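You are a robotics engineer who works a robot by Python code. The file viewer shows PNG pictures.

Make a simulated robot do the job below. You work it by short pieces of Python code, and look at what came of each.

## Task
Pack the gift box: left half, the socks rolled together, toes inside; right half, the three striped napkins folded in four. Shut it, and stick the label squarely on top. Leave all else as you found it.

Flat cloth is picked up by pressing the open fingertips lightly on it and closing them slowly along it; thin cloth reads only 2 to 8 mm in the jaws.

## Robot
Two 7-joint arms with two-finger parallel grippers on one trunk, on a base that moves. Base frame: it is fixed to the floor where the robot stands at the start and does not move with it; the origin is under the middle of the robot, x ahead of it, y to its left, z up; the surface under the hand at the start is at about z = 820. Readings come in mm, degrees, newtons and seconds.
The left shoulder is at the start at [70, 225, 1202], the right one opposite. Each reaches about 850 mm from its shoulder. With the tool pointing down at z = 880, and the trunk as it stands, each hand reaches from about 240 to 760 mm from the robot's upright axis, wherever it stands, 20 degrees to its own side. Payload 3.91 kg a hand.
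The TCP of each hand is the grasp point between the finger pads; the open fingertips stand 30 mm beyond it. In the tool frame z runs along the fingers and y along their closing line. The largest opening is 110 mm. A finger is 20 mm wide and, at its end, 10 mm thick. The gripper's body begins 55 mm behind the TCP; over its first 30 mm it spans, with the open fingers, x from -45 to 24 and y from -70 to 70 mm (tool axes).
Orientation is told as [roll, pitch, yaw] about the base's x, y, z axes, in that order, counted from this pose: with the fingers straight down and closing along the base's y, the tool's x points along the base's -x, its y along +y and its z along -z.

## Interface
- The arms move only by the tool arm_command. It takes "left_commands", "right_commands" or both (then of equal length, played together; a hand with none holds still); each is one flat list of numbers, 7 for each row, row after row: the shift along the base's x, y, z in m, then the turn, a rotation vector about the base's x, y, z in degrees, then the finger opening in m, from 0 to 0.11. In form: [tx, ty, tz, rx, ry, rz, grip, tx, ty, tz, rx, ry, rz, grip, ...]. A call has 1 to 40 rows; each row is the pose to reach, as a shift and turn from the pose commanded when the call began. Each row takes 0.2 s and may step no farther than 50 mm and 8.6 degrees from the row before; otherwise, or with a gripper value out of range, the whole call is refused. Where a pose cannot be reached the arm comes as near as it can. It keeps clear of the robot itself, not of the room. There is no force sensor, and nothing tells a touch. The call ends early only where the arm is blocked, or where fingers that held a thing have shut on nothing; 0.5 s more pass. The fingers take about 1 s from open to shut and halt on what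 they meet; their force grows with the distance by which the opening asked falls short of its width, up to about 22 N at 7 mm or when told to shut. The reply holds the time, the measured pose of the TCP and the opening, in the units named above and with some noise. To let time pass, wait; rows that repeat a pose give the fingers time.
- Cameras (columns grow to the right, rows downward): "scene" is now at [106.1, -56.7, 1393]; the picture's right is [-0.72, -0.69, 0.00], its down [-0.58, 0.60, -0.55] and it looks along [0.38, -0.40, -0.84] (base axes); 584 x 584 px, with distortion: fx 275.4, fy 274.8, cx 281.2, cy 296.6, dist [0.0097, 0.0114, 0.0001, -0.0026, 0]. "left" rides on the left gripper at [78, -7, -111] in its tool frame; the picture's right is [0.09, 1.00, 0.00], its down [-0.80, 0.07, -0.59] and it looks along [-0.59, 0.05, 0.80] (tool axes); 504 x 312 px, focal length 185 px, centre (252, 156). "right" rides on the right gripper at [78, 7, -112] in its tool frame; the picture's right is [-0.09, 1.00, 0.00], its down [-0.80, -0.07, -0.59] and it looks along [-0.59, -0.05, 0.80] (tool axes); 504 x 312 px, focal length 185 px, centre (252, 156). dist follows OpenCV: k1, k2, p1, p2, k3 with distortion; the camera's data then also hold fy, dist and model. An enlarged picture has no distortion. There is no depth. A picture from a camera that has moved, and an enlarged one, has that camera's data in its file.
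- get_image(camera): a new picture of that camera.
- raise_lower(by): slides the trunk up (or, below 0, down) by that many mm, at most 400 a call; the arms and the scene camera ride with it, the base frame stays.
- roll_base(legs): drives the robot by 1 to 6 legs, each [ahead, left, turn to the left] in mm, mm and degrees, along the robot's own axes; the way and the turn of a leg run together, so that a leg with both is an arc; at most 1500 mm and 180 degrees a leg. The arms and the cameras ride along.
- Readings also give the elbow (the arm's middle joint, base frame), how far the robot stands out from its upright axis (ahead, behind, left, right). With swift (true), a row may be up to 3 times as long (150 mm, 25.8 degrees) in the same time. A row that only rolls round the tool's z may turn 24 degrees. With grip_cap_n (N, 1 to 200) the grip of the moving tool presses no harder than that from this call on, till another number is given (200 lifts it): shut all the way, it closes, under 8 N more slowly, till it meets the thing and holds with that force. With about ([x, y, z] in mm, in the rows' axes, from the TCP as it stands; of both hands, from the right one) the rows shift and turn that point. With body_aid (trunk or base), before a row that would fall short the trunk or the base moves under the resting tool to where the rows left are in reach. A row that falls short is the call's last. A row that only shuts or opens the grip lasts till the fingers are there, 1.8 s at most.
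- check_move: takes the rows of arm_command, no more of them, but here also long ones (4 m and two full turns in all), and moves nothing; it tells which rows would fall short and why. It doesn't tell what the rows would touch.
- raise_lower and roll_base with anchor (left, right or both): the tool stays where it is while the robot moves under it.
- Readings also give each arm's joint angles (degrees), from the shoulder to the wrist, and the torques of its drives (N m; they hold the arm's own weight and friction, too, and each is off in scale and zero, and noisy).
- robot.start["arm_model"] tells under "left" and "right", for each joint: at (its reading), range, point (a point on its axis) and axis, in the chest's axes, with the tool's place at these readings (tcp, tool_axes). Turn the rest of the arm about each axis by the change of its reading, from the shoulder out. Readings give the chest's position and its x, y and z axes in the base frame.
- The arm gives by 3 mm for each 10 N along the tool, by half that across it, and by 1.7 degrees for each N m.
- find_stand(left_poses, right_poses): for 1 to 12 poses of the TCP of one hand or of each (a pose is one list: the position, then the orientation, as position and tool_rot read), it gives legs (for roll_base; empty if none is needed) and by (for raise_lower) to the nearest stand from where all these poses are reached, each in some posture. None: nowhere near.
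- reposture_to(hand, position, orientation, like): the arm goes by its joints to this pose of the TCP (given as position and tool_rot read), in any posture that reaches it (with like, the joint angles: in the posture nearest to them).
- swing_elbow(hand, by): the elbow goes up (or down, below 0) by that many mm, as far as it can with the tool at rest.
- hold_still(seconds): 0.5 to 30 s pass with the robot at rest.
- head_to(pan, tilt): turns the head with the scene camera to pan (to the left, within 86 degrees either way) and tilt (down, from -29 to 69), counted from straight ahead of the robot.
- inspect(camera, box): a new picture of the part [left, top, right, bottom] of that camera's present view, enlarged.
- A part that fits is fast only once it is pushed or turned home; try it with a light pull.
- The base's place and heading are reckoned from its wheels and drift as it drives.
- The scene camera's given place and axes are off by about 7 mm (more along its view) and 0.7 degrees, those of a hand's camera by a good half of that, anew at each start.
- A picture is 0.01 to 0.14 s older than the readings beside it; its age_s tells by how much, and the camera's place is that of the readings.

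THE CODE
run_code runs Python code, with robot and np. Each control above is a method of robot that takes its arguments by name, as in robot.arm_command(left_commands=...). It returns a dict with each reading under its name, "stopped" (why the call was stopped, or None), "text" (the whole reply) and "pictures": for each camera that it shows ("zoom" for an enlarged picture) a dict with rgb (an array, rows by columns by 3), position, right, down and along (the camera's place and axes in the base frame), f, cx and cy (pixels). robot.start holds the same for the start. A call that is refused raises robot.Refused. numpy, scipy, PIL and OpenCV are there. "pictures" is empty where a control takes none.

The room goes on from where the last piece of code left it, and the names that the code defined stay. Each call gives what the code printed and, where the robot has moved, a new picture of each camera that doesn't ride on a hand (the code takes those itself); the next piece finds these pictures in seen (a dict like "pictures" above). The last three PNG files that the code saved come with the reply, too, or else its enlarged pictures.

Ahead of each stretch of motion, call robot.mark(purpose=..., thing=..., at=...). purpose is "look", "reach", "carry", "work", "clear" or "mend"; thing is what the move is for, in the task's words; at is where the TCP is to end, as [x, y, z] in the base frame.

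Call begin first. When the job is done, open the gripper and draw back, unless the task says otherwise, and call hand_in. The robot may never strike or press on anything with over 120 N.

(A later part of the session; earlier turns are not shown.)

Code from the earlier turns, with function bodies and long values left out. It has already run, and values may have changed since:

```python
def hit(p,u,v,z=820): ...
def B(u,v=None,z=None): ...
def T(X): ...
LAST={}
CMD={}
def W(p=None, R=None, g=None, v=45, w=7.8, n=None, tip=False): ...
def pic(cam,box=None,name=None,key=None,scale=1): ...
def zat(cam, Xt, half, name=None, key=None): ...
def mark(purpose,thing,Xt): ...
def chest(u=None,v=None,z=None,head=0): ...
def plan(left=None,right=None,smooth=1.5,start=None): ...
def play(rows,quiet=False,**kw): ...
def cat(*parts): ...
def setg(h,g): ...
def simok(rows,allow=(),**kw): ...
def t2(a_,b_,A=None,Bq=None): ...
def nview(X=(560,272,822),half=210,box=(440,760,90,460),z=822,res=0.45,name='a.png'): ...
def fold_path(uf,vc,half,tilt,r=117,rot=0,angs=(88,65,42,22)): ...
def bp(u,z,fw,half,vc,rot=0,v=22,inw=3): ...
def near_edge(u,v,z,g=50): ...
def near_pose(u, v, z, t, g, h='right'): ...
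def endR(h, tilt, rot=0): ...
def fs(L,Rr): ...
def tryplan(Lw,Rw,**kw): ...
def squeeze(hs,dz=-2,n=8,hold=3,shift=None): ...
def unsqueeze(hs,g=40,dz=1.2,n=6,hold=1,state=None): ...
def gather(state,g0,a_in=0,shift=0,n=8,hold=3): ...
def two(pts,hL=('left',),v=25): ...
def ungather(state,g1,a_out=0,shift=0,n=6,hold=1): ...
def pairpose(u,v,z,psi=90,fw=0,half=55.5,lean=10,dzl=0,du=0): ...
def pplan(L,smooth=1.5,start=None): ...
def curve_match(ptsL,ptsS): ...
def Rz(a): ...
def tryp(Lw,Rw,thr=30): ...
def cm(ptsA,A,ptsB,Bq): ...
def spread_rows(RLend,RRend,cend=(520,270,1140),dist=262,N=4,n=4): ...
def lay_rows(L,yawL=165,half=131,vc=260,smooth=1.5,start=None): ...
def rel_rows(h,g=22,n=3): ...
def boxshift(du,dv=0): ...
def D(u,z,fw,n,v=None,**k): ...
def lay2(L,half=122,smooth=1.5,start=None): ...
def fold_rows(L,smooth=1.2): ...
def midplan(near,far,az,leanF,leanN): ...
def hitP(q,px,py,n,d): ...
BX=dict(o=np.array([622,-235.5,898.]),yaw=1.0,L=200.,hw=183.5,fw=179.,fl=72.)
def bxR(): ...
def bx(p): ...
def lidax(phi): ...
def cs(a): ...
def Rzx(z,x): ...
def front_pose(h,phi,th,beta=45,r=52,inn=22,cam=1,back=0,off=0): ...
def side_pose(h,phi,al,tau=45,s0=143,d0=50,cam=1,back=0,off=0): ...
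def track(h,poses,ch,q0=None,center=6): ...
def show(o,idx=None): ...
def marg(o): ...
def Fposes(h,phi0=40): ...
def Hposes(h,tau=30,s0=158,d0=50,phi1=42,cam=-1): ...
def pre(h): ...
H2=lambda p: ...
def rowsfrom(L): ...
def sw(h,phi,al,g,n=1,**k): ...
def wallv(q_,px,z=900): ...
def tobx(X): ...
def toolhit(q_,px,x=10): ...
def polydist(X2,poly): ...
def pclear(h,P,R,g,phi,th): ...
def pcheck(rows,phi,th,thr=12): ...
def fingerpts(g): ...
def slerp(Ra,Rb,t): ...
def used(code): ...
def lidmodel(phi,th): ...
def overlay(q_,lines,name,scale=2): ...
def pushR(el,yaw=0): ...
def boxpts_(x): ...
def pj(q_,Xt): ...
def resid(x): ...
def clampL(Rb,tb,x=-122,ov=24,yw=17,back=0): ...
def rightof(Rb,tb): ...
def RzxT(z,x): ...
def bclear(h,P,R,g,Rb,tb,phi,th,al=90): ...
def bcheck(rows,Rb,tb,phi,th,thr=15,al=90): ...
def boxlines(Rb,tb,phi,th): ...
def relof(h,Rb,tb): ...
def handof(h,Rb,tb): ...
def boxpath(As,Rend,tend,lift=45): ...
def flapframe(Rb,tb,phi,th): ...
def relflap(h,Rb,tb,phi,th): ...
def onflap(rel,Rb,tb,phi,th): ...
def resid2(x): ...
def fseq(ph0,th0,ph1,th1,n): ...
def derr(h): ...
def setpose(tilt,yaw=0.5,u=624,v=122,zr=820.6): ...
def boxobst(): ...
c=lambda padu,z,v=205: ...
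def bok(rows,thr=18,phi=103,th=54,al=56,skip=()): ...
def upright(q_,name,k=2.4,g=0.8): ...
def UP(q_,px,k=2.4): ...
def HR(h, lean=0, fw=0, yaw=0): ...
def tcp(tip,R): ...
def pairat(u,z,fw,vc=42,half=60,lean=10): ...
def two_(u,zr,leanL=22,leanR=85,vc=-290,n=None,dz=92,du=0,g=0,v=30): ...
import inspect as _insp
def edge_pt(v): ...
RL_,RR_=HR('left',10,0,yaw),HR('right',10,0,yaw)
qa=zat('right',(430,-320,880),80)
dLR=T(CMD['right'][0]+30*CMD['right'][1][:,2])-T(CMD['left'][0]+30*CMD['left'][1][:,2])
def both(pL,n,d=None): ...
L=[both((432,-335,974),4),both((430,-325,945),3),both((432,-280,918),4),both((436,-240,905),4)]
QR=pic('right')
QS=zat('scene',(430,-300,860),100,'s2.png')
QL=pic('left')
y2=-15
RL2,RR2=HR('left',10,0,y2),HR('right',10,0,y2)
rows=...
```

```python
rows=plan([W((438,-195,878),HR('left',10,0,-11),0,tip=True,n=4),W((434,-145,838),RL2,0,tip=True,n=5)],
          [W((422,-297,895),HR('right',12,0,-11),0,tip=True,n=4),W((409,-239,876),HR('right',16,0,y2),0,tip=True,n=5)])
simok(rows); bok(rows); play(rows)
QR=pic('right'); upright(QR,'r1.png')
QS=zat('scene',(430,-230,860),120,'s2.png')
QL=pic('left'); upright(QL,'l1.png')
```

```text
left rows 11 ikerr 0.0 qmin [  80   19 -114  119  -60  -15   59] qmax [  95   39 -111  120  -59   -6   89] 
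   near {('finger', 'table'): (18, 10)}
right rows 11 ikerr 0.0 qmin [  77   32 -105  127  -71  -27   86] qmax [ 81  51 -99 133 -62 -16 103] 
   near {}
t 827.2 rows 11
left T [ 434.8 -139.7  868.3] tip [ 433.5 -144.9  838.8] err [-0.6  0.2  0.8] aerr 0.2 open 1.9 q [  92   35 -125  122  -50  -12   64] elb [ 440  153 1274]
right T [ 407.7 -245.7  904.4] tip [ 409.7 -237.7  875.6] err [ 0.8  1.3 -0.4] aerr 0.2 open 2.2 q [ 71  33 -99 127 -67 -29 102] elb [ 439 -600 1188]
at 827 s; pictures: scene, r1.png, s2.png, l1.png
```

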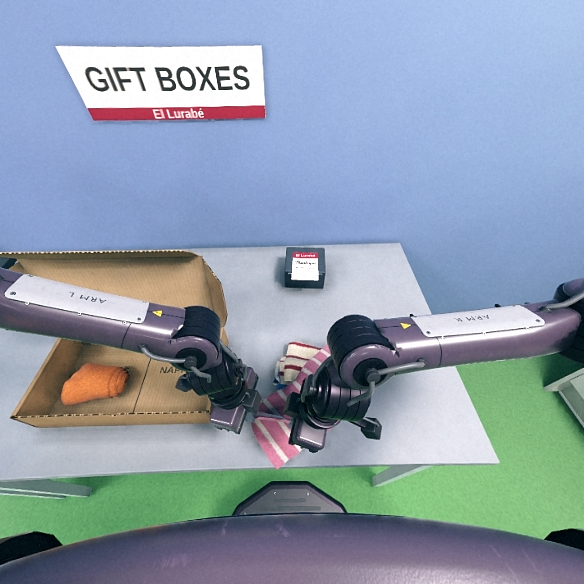

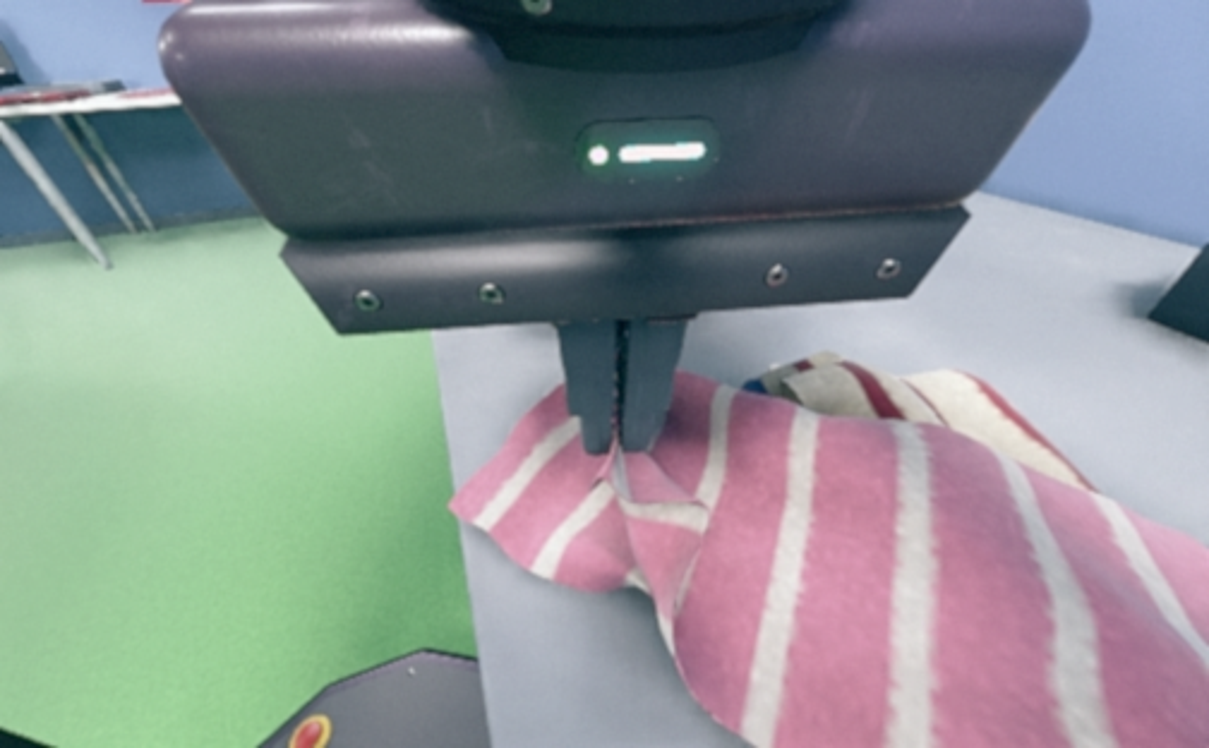

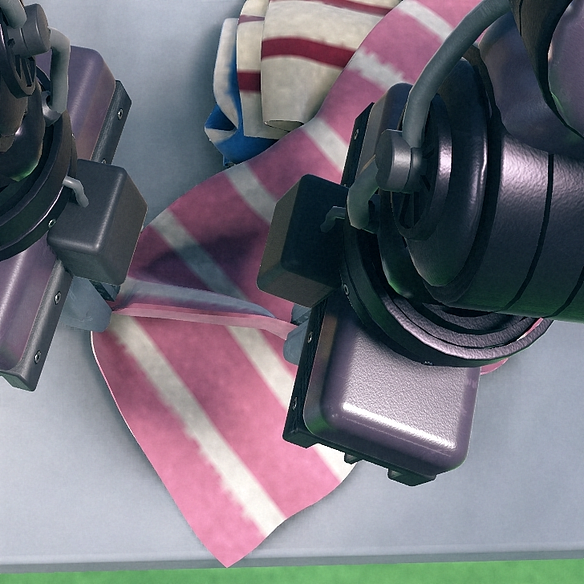

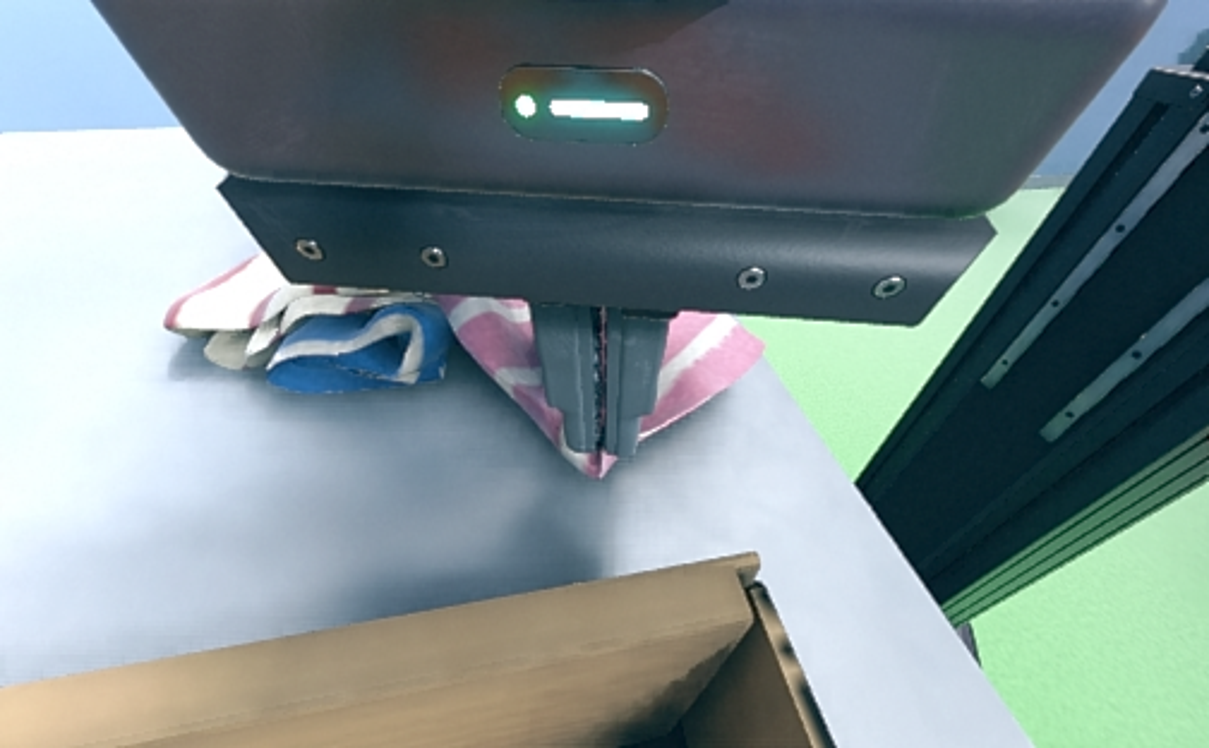

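```python
c0=T(hit(QS,228,567,821)); a0=T(hit(QS,125,415,823)); e0=T(hit(QS,355,465,822)); print(c0.round(),a0.round(),e0.round())
print(T(hit(QR,*UP(QR,(447,507)),821)).round(),T(hit(QR,*UP(QR,(565,382)),823)).round(),T(hit(QR,*UP(QR,(548,578)),822)).round())
dA=(a0-c0); dA[2]=0; dA/=np.linalg.norm(dA); dS=np.array([dA[1],-dA[0],0]); print(dA,dS,np.degrees(np.arctan2(dS[1],dS[0])))
pR=c0+27*dA+27*dS; print(pR, np.linalg.norm(pR[:2]-[434,-145]))
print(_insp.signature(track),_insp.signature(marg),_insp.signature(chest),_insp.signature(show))
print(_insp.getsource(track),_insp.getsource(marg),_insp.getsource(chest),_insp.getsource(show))
print(LAST['stands out'])
```

```text
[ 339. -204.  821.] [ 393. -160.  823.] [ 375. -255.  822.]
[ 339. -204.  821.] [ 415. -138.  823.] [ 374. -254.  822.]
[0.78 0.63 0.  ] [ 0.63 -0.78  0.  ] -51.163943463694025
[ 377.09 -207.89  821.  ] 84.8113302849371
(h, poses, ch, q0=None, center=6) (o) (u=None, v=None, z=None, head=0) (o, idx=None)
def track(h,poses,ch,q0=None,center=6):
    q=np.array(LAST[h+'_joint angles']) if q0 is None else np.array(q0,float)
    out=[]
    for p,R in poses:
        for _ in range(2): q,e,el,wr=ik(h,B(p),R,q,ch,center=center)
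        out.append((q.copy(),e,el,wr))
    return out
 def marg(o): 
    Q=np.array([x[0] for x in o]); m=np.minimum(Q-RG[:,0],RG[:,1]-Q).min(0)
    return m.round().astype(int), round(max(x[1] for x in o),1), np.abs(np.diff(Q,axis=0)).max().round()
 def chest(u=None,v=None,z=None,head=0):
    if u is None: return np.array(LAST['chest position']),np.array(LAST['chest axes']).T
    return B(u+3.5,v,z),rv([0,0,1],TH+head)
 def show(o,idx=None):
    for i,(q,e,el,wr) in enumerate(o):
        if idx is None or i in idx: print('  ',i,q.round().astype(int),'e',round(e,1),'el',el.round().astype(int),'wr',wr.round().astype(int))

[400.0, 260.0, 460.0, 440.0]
at 827 s; pictures: none, as the robot has not moved
```

```python
ch0=chest(); print(T(ch0[0]))
for bu,bv in [(119.5,-235),(70,-235),(50,-200),(50,-150),(30,-150)]:
  for yw in (-45,-55):
    out=[]
    for h,tip,ln in (('left',(462,-138,838),16),('right',(388,-202,823),8)):
        R1=HR(h,ln,0,yw); P0,R0_,_=CMD[h]
        poses=[(T(P0)*(1-f)+tcp(np.array(tip,float),R1)*f,slerp(R0_,R1,f)) for f in np.linspace(0,1,6)]
        o=track(h,poses,chest(bu,bv,1260)); out.append((h,o[-1][0].round().astype(int).tolist(),marg(o)[0].min(),marg(o)[1]))
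    print(bu,bv,yw,out)
for yw in (-35,-45,-55):
    R1=HR('left',16,0,yw); P=B(tcp(np.array((462,-138,838.)),R1))
    print(yw,sorted((round(v),k) for k,v in bclear('left',P,R1,2,bxR(),BX['o'],103,54,56).items() if k[1]!='table')[:3])
```

```text
[ 122.25 -232.1  1275.7 ]
119.5 -235 -45 [('left', [82, 40, -108, 111, -64, 1, 24], np.int64(20), np.float64(0.0)), ('right', [76, 9, -110, 115, -71, -29, 149], np.int64(13), np.float64(0.0))]
119.5 -235 -55 [('left', [84, 37, -110, 109, -65, 3, 15], np.int64(19), np.float64(0.0)), ('right', [75, 7, -109, 115, -74, -29, 161], np.int64(10), np.float64(0.0))]
70 -235 -45 [('left', [84, 36, -109, 101, -64, 6, 19], np.int64(20), np.float64(0.0)), ('right', [77, 12, -107, 109, -70, -25, 140], np.int64(14), np.float64(0.0))]
70 -235 -55 [('left', [86, 33, -111, 99, -65, 9, 10], np.int64(19), np.float64(0.0)), ('right', [76, 11, -107, 109, -72, -26, 151], np.int64(12), np.float64(0.0))]
50 -200 -45 [('left', [85, 28, -110, 94, -63, 9, 21], np.int64(21), np.float64(0.0)), ('right', [76, 20, -106, 111, -69, -25, 133], np.int64(15), np.float64(0.0))]
50 -200 -55 [('left', [86, 25, -112, 92, -64, 12, 12], np.int64(20), np.float64(0.0)), ('right', [76, 19, -106, 111, -70, -26, 145], np.int64(14), np.float64(0.0))]
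50 -150 -45 [('left', [85, 20, -110, 90, -62, 10, 26], np.int64(22), np.float64(0.0)), ('right', [75, 31, -105, 117, -68, -27, 127], np.int64(16), np.float64(0.0))]
50 -150 -55 [('left', [86, 17, -112, 87, -63, 13, 16], np.int64(21), np.float64(0.0)), ('right', [74, 30, -105, 117, -70, -28, 138], np.int64(14), np.float64(0.0))]
30 -150 -45 [('left', [85, 18, -110, 85, -62, 12, 23], np.int64(22), np.float64(0.0)), ('right', [75, 31, -104, 114, -68, -25, 124], np.int64(16), np.float64(0.0))]
30 -150 -55 [('left', [87, 15, -112, 82, -63, 15, 14], np.int64(21), np.float64(0.0)), ('right', [75, 30, -104, 114, -69, -26, 135], np.int64(15), np.float64(0.0))]
-35 [(14, ('body', 'wF')), (14, ('body', 'wR')), (36, ('cam', 'wR'))]
-45 [(14, ('body', 'wR')), (21, ('body', 'wF')), (34, ('cam', 'wR'))]
-55 [(13, ('cam', 'sideR')), (14, ('body', 'wR')), (24, ('body', 'wF'))]
at 827 s; pictures: none, as the robot has not moved
```

```python
mark('mend','pink napkin',(388,-212,885))
RL3=HR('left',14,0,-42); RR3=HR('right',12,0,-48)
rows=plan([W((464,-146,840),RL3,0,tip=True,n=7)],[W((391,-215,856),RR3,0,tip=True,n=7)])
print(np.linalg.norm(np.array([464,-146,840])-[391,-215,856]))
simok(rows); bok(rows); play(rows)
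QR=pic('right'); upright(QR,'r1.png')
QS=zat('scene',(430,-210,850),120,'s2.png')
QL=pic('left'); upright(QL,'l1.png')
```

```text
101.7152889196113
left rows 9 ikerr 0.0 qmin [  81   36 -121  109  -62  -11   28] qmax [  89   38 -109  120  -53   -2   62] 
   near {('finger', 'table'): (18, 0), ('body', 'wallR'): (17, 8), ('body', 'wallF'): (18, 6)}
right rows 9 ikerr 0.0 qmin [  72   14 -108  122  -72  -34  104] qmax [  77   33 -100  127  -66  -29  153] 
   near {}
('left', 6, {('body', 'wR'): 18, ('body', 'wF'): 18})
('left', 7, {('body', 'wR'): 17})
('left', 8, {('body', 'wR'): 17})
Traceback (most recent call last):
  File "code346", line 6, in <module>
    simok(rows); bok(rows); play(rows)
                 ~~~^^^^^^
  File "code306", line 8, in bok
    if bad: print(*bad[:10],sep='\n'); raise RuntimeError('box clearance')
                                       ^^^^^^^^^^^^^^^^^^^^^^^^^^^^^^^^^^^
RuntimeError: box clearance
at 827 s; pictures: scene
```

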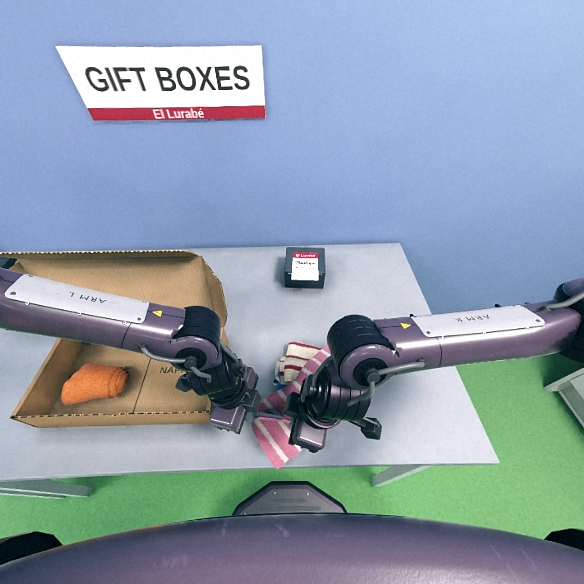

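```python
bok(rows,thr=15); play(rows)
QR=pic('right'); upright(QR,'r1.png')
QS=zat('scene',(430,-210,850),120,'s2.png')
QL=pic('left'); upright(QL,'l1.png')
```

```text
t 830.2 rows 9
left T [ 468.6 -139.8  869.1] tip [ 463.6 -145.2  840. ] err [-0.3  0.8 -0. ] aerr 0.2 open 1.9 q [  95   31 -127  112  -48    4   34] elb [ 448  138 1288]
right T [ 386.9 -218.9  885.4] tip [ 391.5 -214.8  856. ] err [0.5 0.3 0.1] aerr 0.3 open 2.2 q [  76   14 -108  122  -73  -34  154] elb [ 477 -506 1200]
at 830 s; pictures: scene, r1.png, s2.png, l1.png
```

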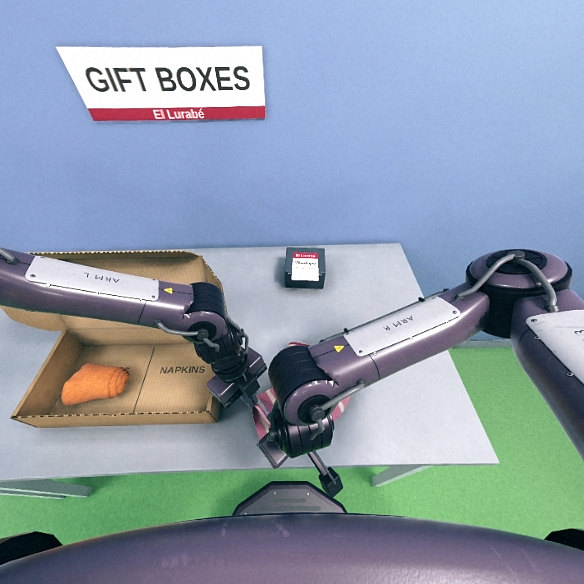

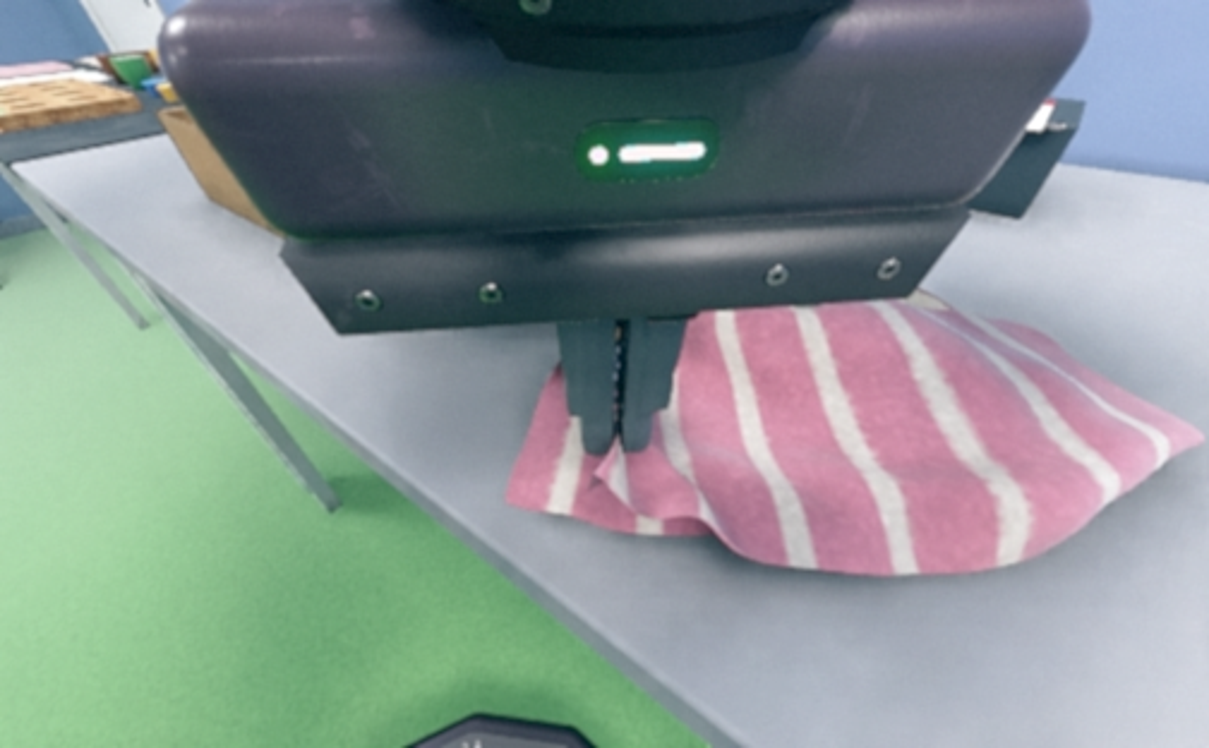

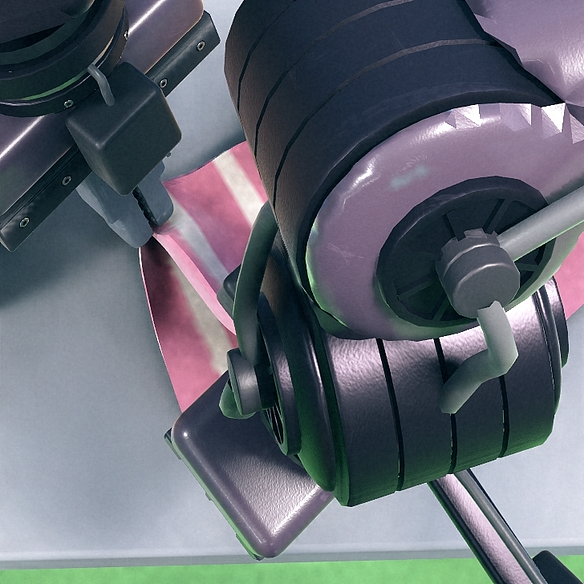

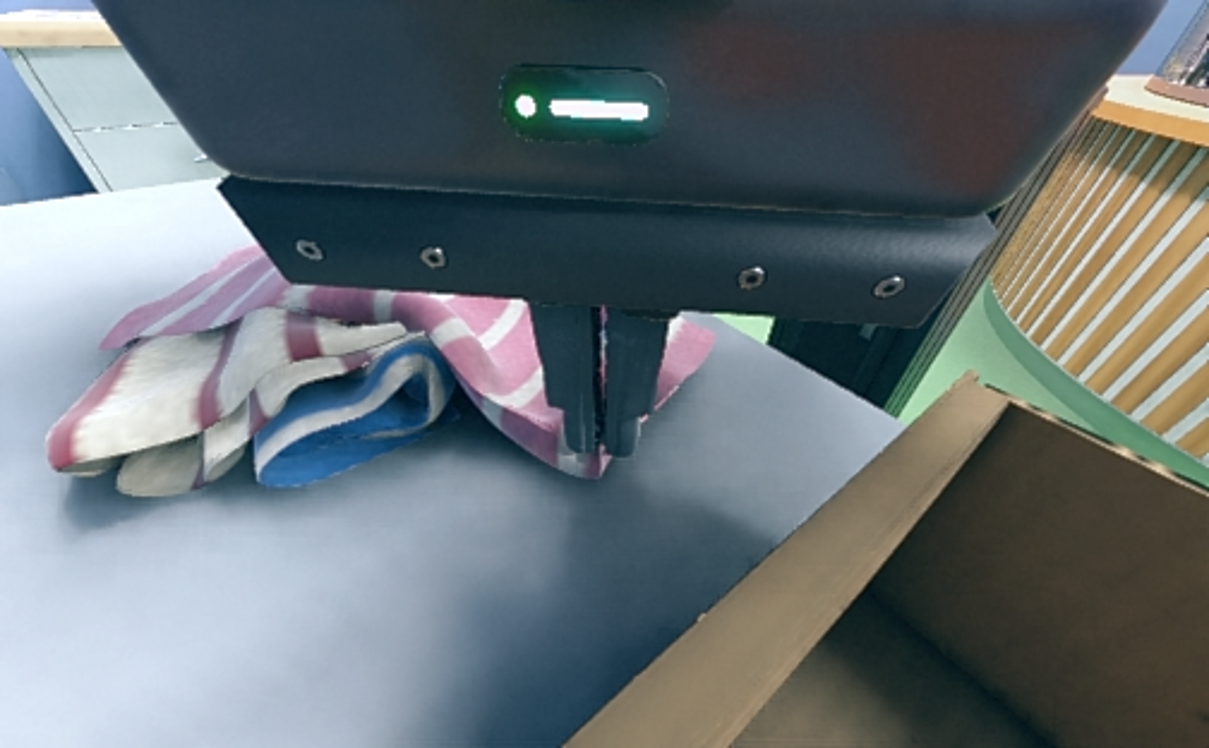

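```python
c0=T(hit(QR,*UP(QR,(505,502)),821)); a0=T(hit(QR,*UP(QR,(558,367)),823)); e0=T(hit(QR,*UP(QR,(650,534)),821)); print(c0.round(),a0.round(),e0.round())
print(T(hit(QL,*UP(QL,(716,335)),821)).round(), T(hit(QS,180,410,822)).round(),T(hit(QS,143,285,824)).round())
dA=(a0-c0); dA[2]=0; dA/=np.linalg.norm(dA); dS=np.array([dA[1],-dA[0],0]); print(dA,np.degrees(np.arctan2(dS[1],dS[0])))
for lat,bi in [(18,24),(22,24),(18,28)]:
    pR=c0+lat*dA+bi*dS; print(pR.round(), np.linalg.norm(pR[:2]-[464,-146]))
qa=zat('right',(390,-215,835),45); upright(qa,'r2.png',k=2)
```

```text
[ 359. -184.  821.] [ 434. -147.  823.] [ 382. -239.  821.]
[ 363. -180.  821.] [ 392. -165.  822.] [ 440. -146.  824.]
[0.9  0.44 0.  ] -63.872723050379925
[ 385. -198.  821.] 94.15425119338772
[ 389. -196.  821.] 90.18700495167157
[ 387. -201.  821.] 94.73737218442443
at 830 s; pictures: r2.png
```

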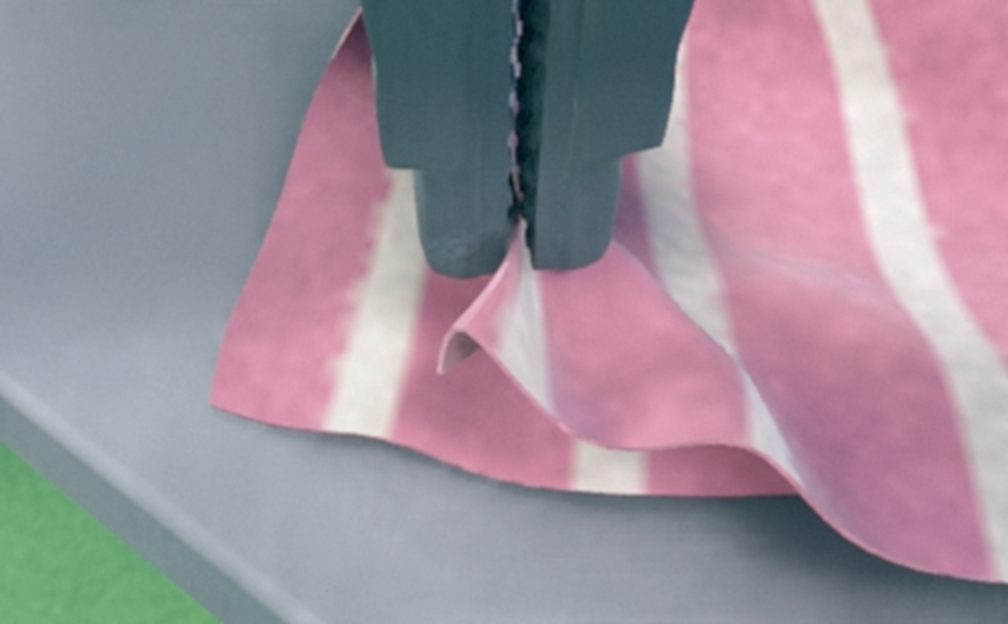

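```python
yR=-57; RR4=HR('right',12,0,yR)
mark('mend','pink napkin',(383,-203,855))
rows=plan(None,[W((381,-189,843),RR4,0,tip=True,n=4),W((382,-190,830),RR4,0,tip=True,n=2),W((387,-200,826),RR4,0,tip=True,n=3)])
op={'right':ungather(rows['right'][-1],40,yR+180,19,n=5,hold=2)}
rows=cat(rows,op)
simok(rows); bok(rows); play(rows)
qa=zat('right',(385,-200,830),50); upright(qa,'r2.png',k=2)
QL=pic('left'); upright(QL,'l1.png')
```

```text
right rows 18 ikerr 0.0 qmin [  68    7 -109  114  -76  -40  154] qmax [  77   14 -108  122  -72  -34  166] 
   near {('finger', 'table'): (6, 17)}
t 834.4 rows 18
right T [ 371.1 -187.4  855.3] tip [ 376.2 -184.1  825.9] err [-0.3  0.1 -0. ] aerr 0.3 open 39.7 q [  74    3 -112  114  -72  -36  167] elb [ 477 -453 1186]
at 834 s; pictures: scene, r2.png, l1.png
```

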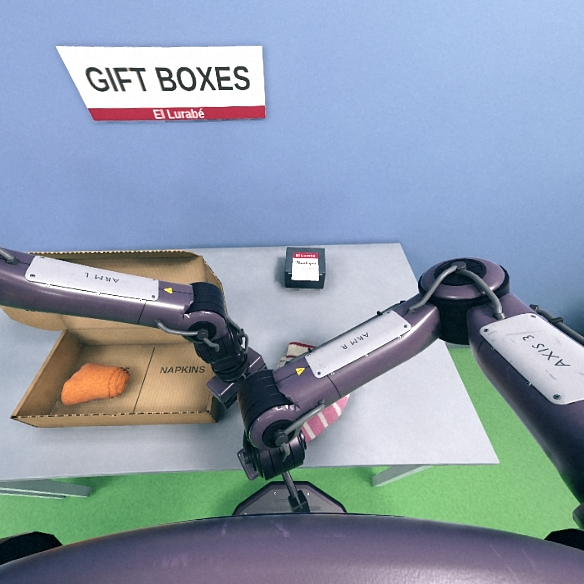

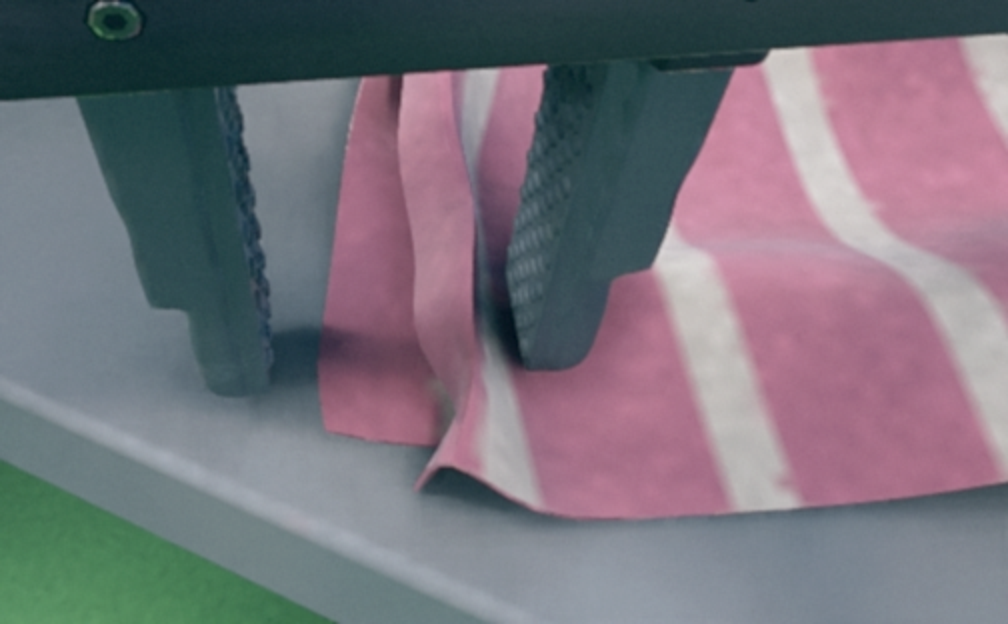

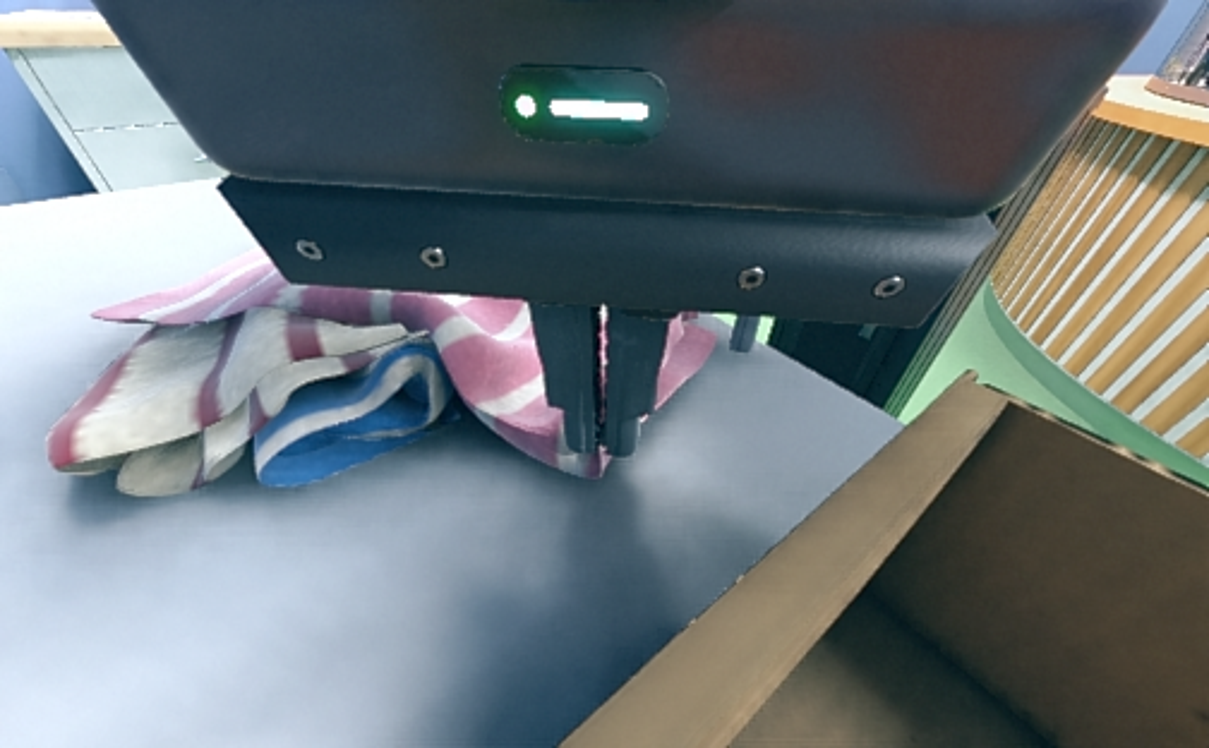

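```python
P,R,g=CMD['right']
dn={'right':[(P+[0,0,-2.5],R,g),(P+[0,0,-4.3],R,g),(P+[0,0,-4.3],R,g)]}
cl={'right':gather(dn['right'][-1],40,yR,17,n=8,hold=3)}
play(cat(dn,cl)); setg('right',0)
tL=T(CMD['left'][0]+30*CMD['left'][1][:,2]); tR=T(CMD['right'][0]+30*CMD['right'][1][:,2]); print(tL,tR)
up=plan([W(tL+[-6,-8,35],HR('left',12,0,-40),0,tip=True,n=4)],[W(tR+[4,-10,50],HR('right',12,0,-48),0,tip=True,n=4)])
simok(up); bok(up,thr=15); play(up)
qa=zat('right',tR+[4,-10,35],50); upright(qa,'r2.png',k=2)
QL=pic('left'); upright(QL,'l1.png')
```

```text
t 837.8 rows 14
right T [ 380.3 -200.6  852.8] tip [ 385.6 -197.3  823.5] err [-0.4  1.1  1.8] aerr 0.2 open 3.1 q [  74    7 -113  115  -71  -36  164] elb [ 477 -471 1188]
[ 464. -146.  840.] [ 385.91 -198.32  821.7 ]
left rows 6 ikerr 0.0 qmin [  89   32 -122  111  -63   -1   33] qmax [  92   35 -111  115  -52    2   37] 
   near {('finger', 'table'): (22, 0), ('body', 'wallR'): (19, 0), ('body', 'wallF'): (24, 0)}
right rows 6 ikerr 0.0 qmin [  72    9 -111  116  -74  -37  157] qmax [  81   12 -108  123  -72  -30  161] 
   near {('finger', 'table'): (5, 0)}
t 840.0 rows 6
left T [ 461.4 -148.8  904.6] tip [ 457.4 -153.7  875.3] err [-0.6  0.4  0.3] aerr 0.2 open 1.9 q [  99   31 -124  117  -53    3   41] elb [ 447  138 1306]
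right T [ 385.2 -212.7  901.7] tip [ 389.7 -208.7  872.3] err [-0.1 -0.2  0.7] aerr 0.3 open 2.2 q [  81   11 -109  123  -73  -30  159] elb [ 484 -492 1224]
at 840 s; pictures: scene, r2.png, l1.png
```

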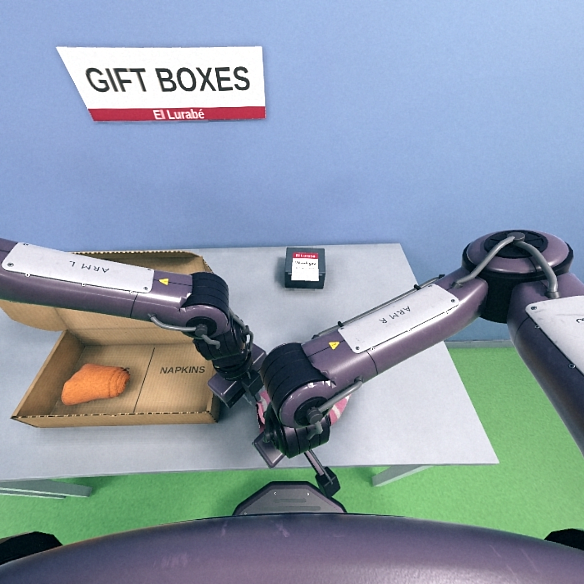

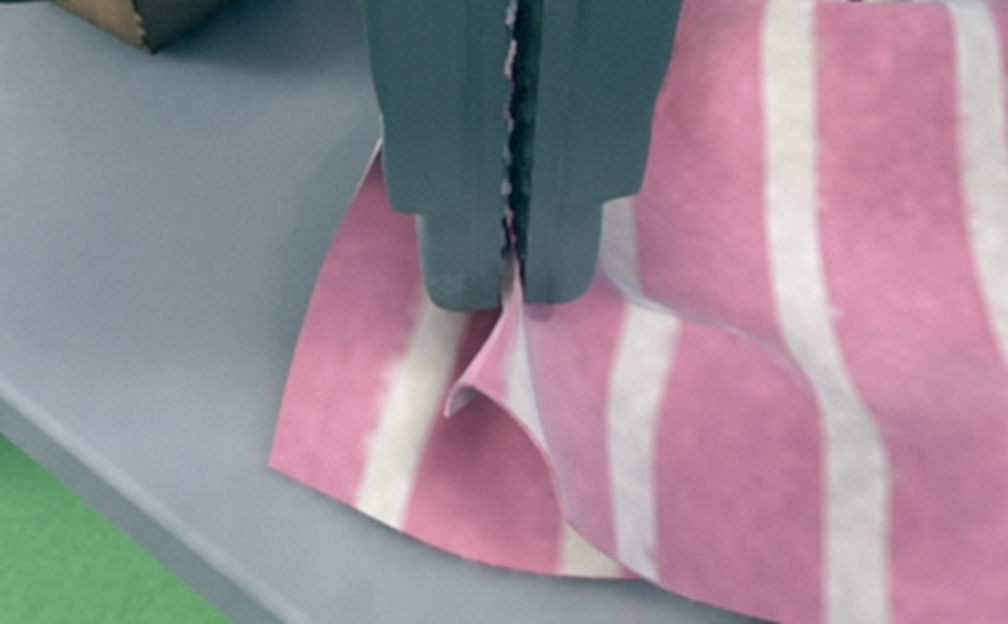

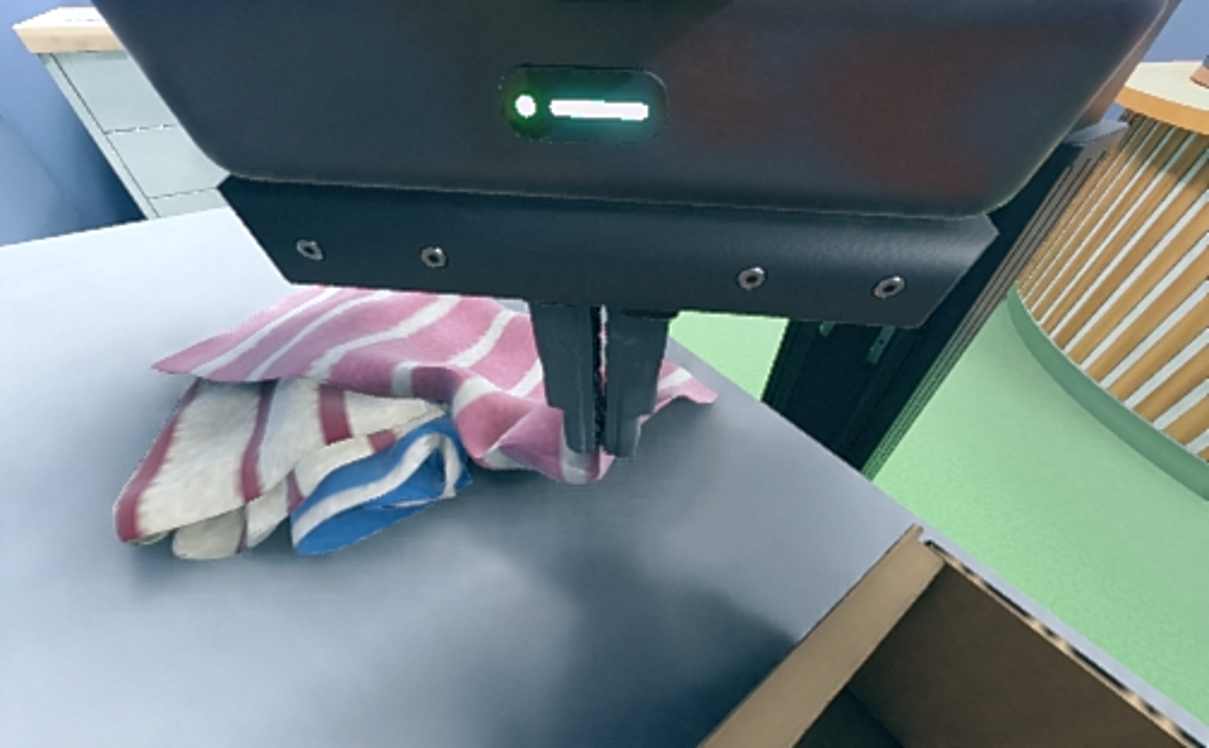

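```python
mark('mend','pink napkin',(384,-203,872))
rows=plan([W((468,-146,840),RL3,0,tip=True,n=4)],[W((388,-198,845),HR('right',12,0,-55),0,tip=True,n=4)])
simok(rows); bok(rows,thr=15); play(rows)
QR=zat('right',(388,-195,830),55); upright(QR,'r2.png',k=2)
QL=pic('left'); upright(QL,'l1.png')
```

```text
left rows 6 ikerr 0.0 qmin [  84   32 -120  109  -60   -1   28] qmax [  96   35 -113  116  -55    2   39] 
   near {('finger', 'table'): (20, 5), ('body', 'wallR'): (17, 5)}
right rows 6 ikerr 0.0 qmin [  75    9 -110  118  -74  -35  158] qmax [  81   11 -109  123  -72  -30  163] 
   near {}
t 841.5 rows 6
left T [ 472.5 -140.4  868.9] tip [ 467.6 -145.8  839.8] err [-0.4  0.2 -0.2] aerr 0.0 open 1.9 q [  95   31 -127  111  -48    4   34] elb [ 450  135 1288]
right T [ 383.2 -201.6  874.8] tip [ 388.3 -198.1  845.4] err [ 0.3 -0.1  0.5] aerr 0.2 open 2.2 q [  78    7 -112  118  -72  -33  165] elb [ 481 -473 1206]
at 842 s; pictures: scene, r2.png, l1.png
```

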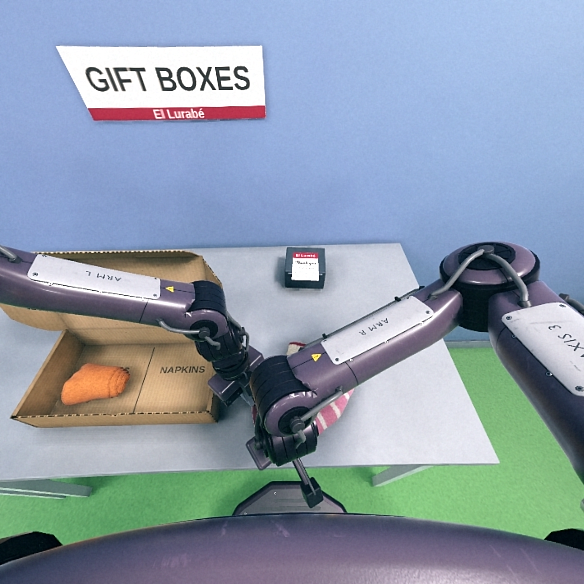

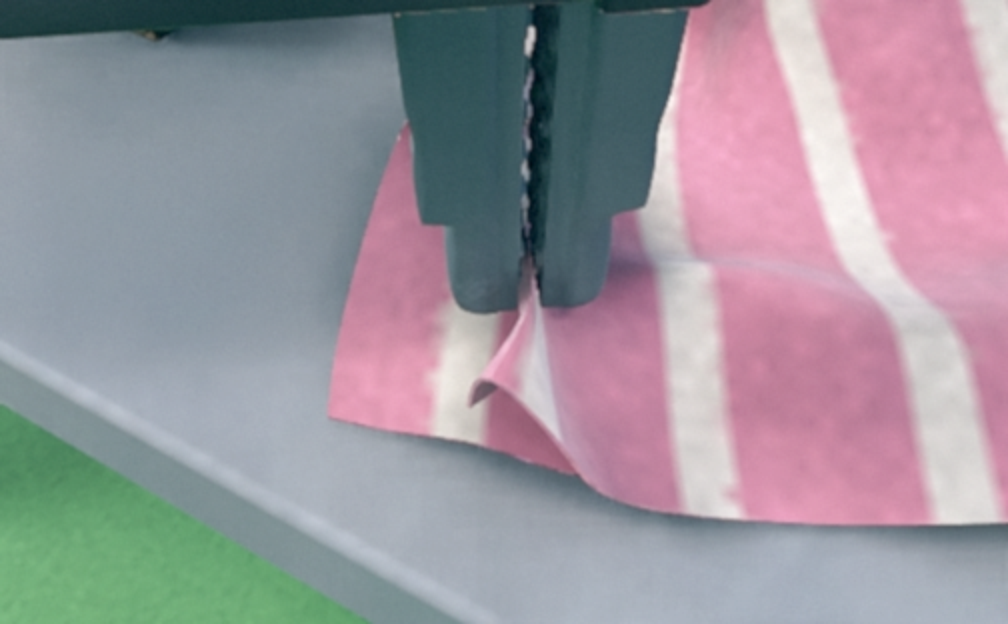

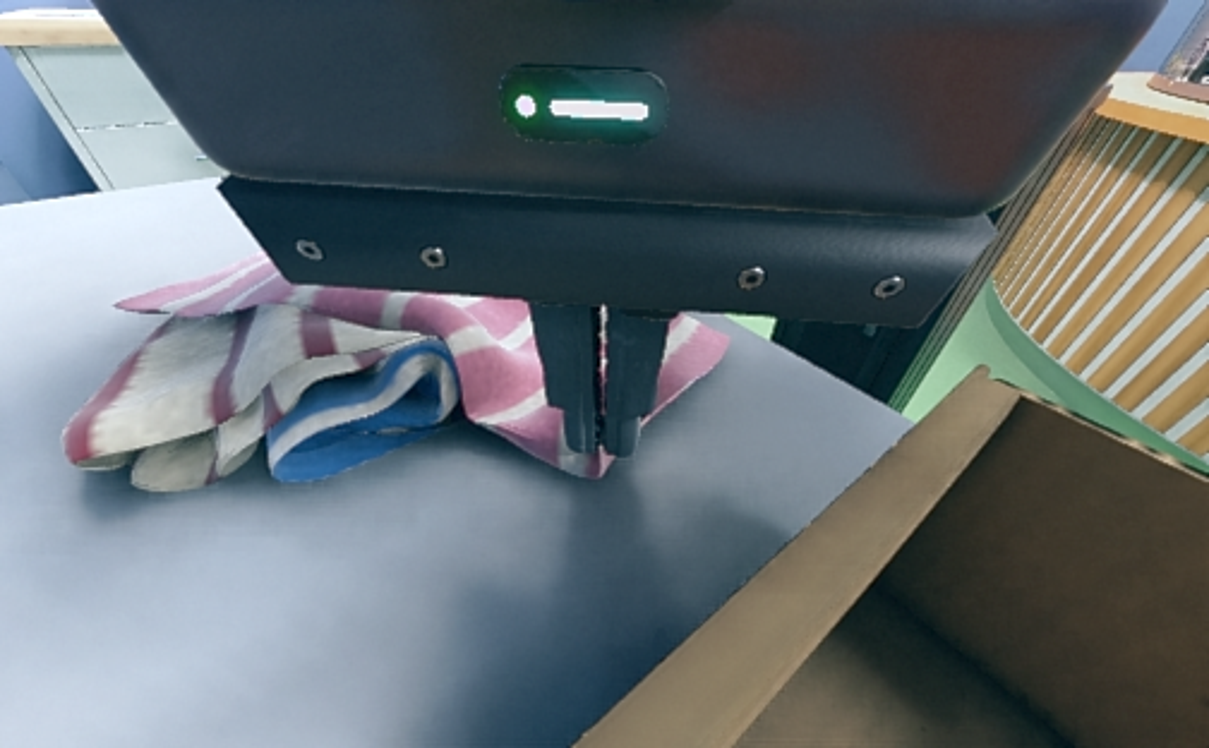

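```python
c0=T(hit(QR,*UP(QR,(330,417),2),821)); a0=T(hit(QR,*UP(QR,(405,128),2),822)); s1=T(hit(QR,*UP(QR,(460,437),2),821)); print(c0.round(),a0.round(),s1.round())
dA=(a0-c0); dA[2]=0; dA/=np.linalg.norm(dA); dS=np.array([dA[1],-dA[0],0]); yS=np.degrees(np.arctan2(dS[1],dS[0])); print(yS,(s1-c0)@dS,(np.array([388,-198,0])-c0)@dS,(np.array([388,-198,0])-c0)@dA)
pR=c0+22*dA+17*dS; pR[2]=839; print(pR,np.linalg.norm(pR-[468,-146,840]))
rows=plan(None,[W(pR,RR4,0,tip=True,n=3)])
op={'right':ungather(rows['right'][-1],44,yR+180,12,n=3,hold=2)}
rows=cat(rows,op); simok(rows); bok(rows); play(rows)
QR=zat('right',(388,-195,830),55); upright(QR,'r2.png',k=2)
```

```text
[ 360. -177.  821.] [ 427. -147.  822.] [ 367. -198.  821.]
-66.07081593905617 22.71471325477388 31.07726708088812 17.25847763358067
[ 386.62 -183.21  839.  ] 89.48507841532755
right rows 10 ikerr 0.0 qmin [  73    4 -110  114  -76  -36  163] qmax [  76    8 -108  118  -73  -34  167] 
   near {('finger', 'table'): (19, 9)}
t 844.0 rows 10
right T [ 375.5 -177.   868.6] tip [ 380.7 -173.6  839.2] err [ 0.6 -0.5  0.3] aerr 0.1 open 43.4 q [  76    2 -111  114  -74  -34  169] elb [ 479 -444 1196]
at 844 s; pictures: scene, r2.png
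```

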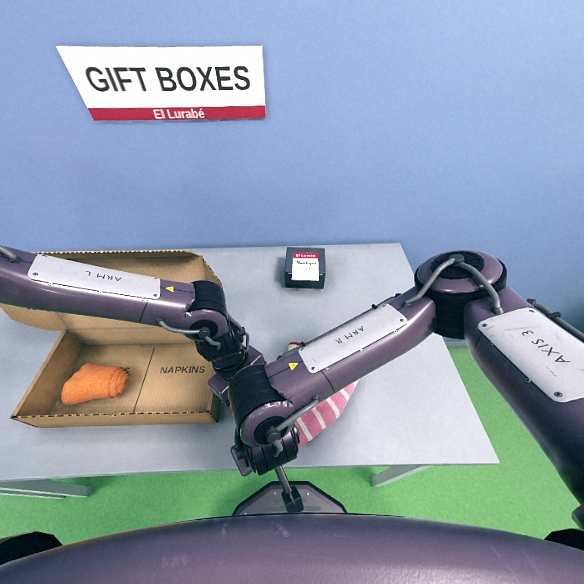

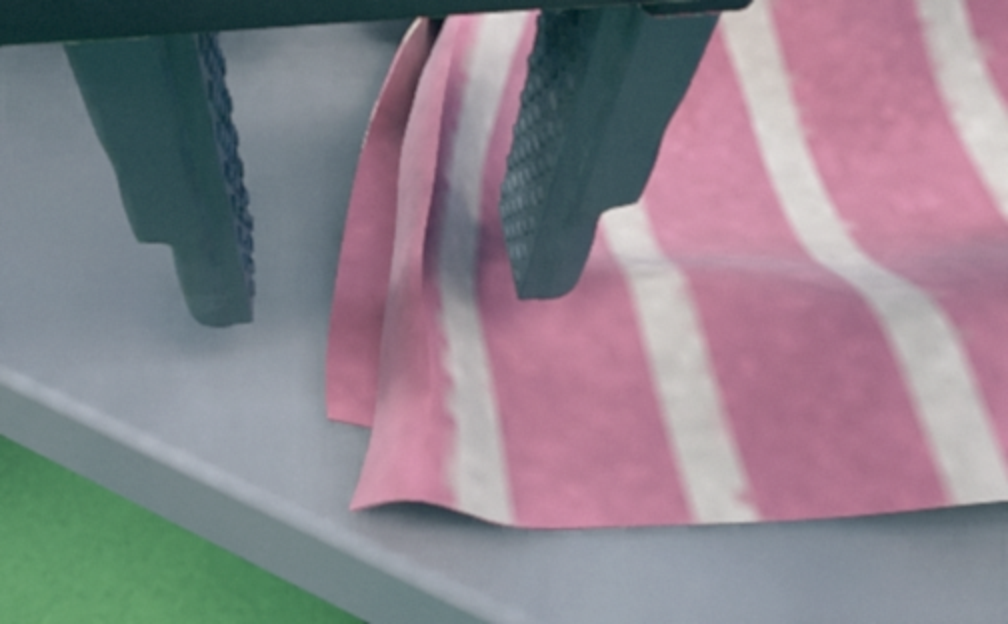

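```python
RR5=HR('right',9,0,-58)
pR=c0+19*dA+36*dS; print(pR,np.linalg.norm(pR[:2]-[468,-146]))
mark('mend','pink napkin',(pR[0],pR[1],850))
dn=plan(None,[W([pR[0],pR[1],840],RR5,34,tip=True,n=4),W([pR[0],pR[1],828],RR5,34,tip=True,n=2),W([pR[0],pR[1],820.0],RR5,34,tip=True,n=3)],smooth=0.6)
simok(dn,allow=('table',)); bok(dn); play(dn)
QR=zat('right',(390,-200,830),55); upright(QR,'r2.png',k=2)
play({'right':gather(CMD['right'],34,n=9,hold=2)}); setg('right',0)
tR=T(CMD['right'][0]+30*CMD['right'][1][:,2])
up=plan(None,[W(tR+[0,-2,30],RR5,0,tip=True,n=3)]); play(up)
QR=zat('right',(390,-200,840),55); upright(QR,'r3.png',k=2)
```

```text
[ 391.59 -201.79  821.  ] 94.61288541208988
right rows 10 ikerr 0.0 qmin [  70    4 -110  113  -75  -35  160] qmax [  75   10 -108  116  -73  -32  167] 
   near {('finger', 'table'): (0, 9)}
t 846.3 rows 10
right T [ 387.4 -204.5  852.6] tip [ 391.2 -202.   823. ] err [-0.2 -0.2  3. ] aerr 0.3 open 33.5 q [  75    8 -112  114  -71  -32  163] elb [ 477 -476 1191]
t 850.7 rows 11
right T [ 387.5 -203.9  852.6] tip [ 391.3 -201.4  822.9] err [-0.1  0.4  3. ] aerr 0.4 open 1.9 q [  75    8 -112  114  -71  -32  163] elb [ 477 -476 1191]
t 852.1 rows 5
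right T [ 387.6 -206.6  879.8] tip [ 391.4 -204.2  850.1] err [-0.  -0.3  0.2] aerr 0.3 open 1.9 q [  78    8 -109  118  -74  -29  167] elb [ 482 -477 1208]
at 852 s; pictures: scene, r2.png, r3.png
```

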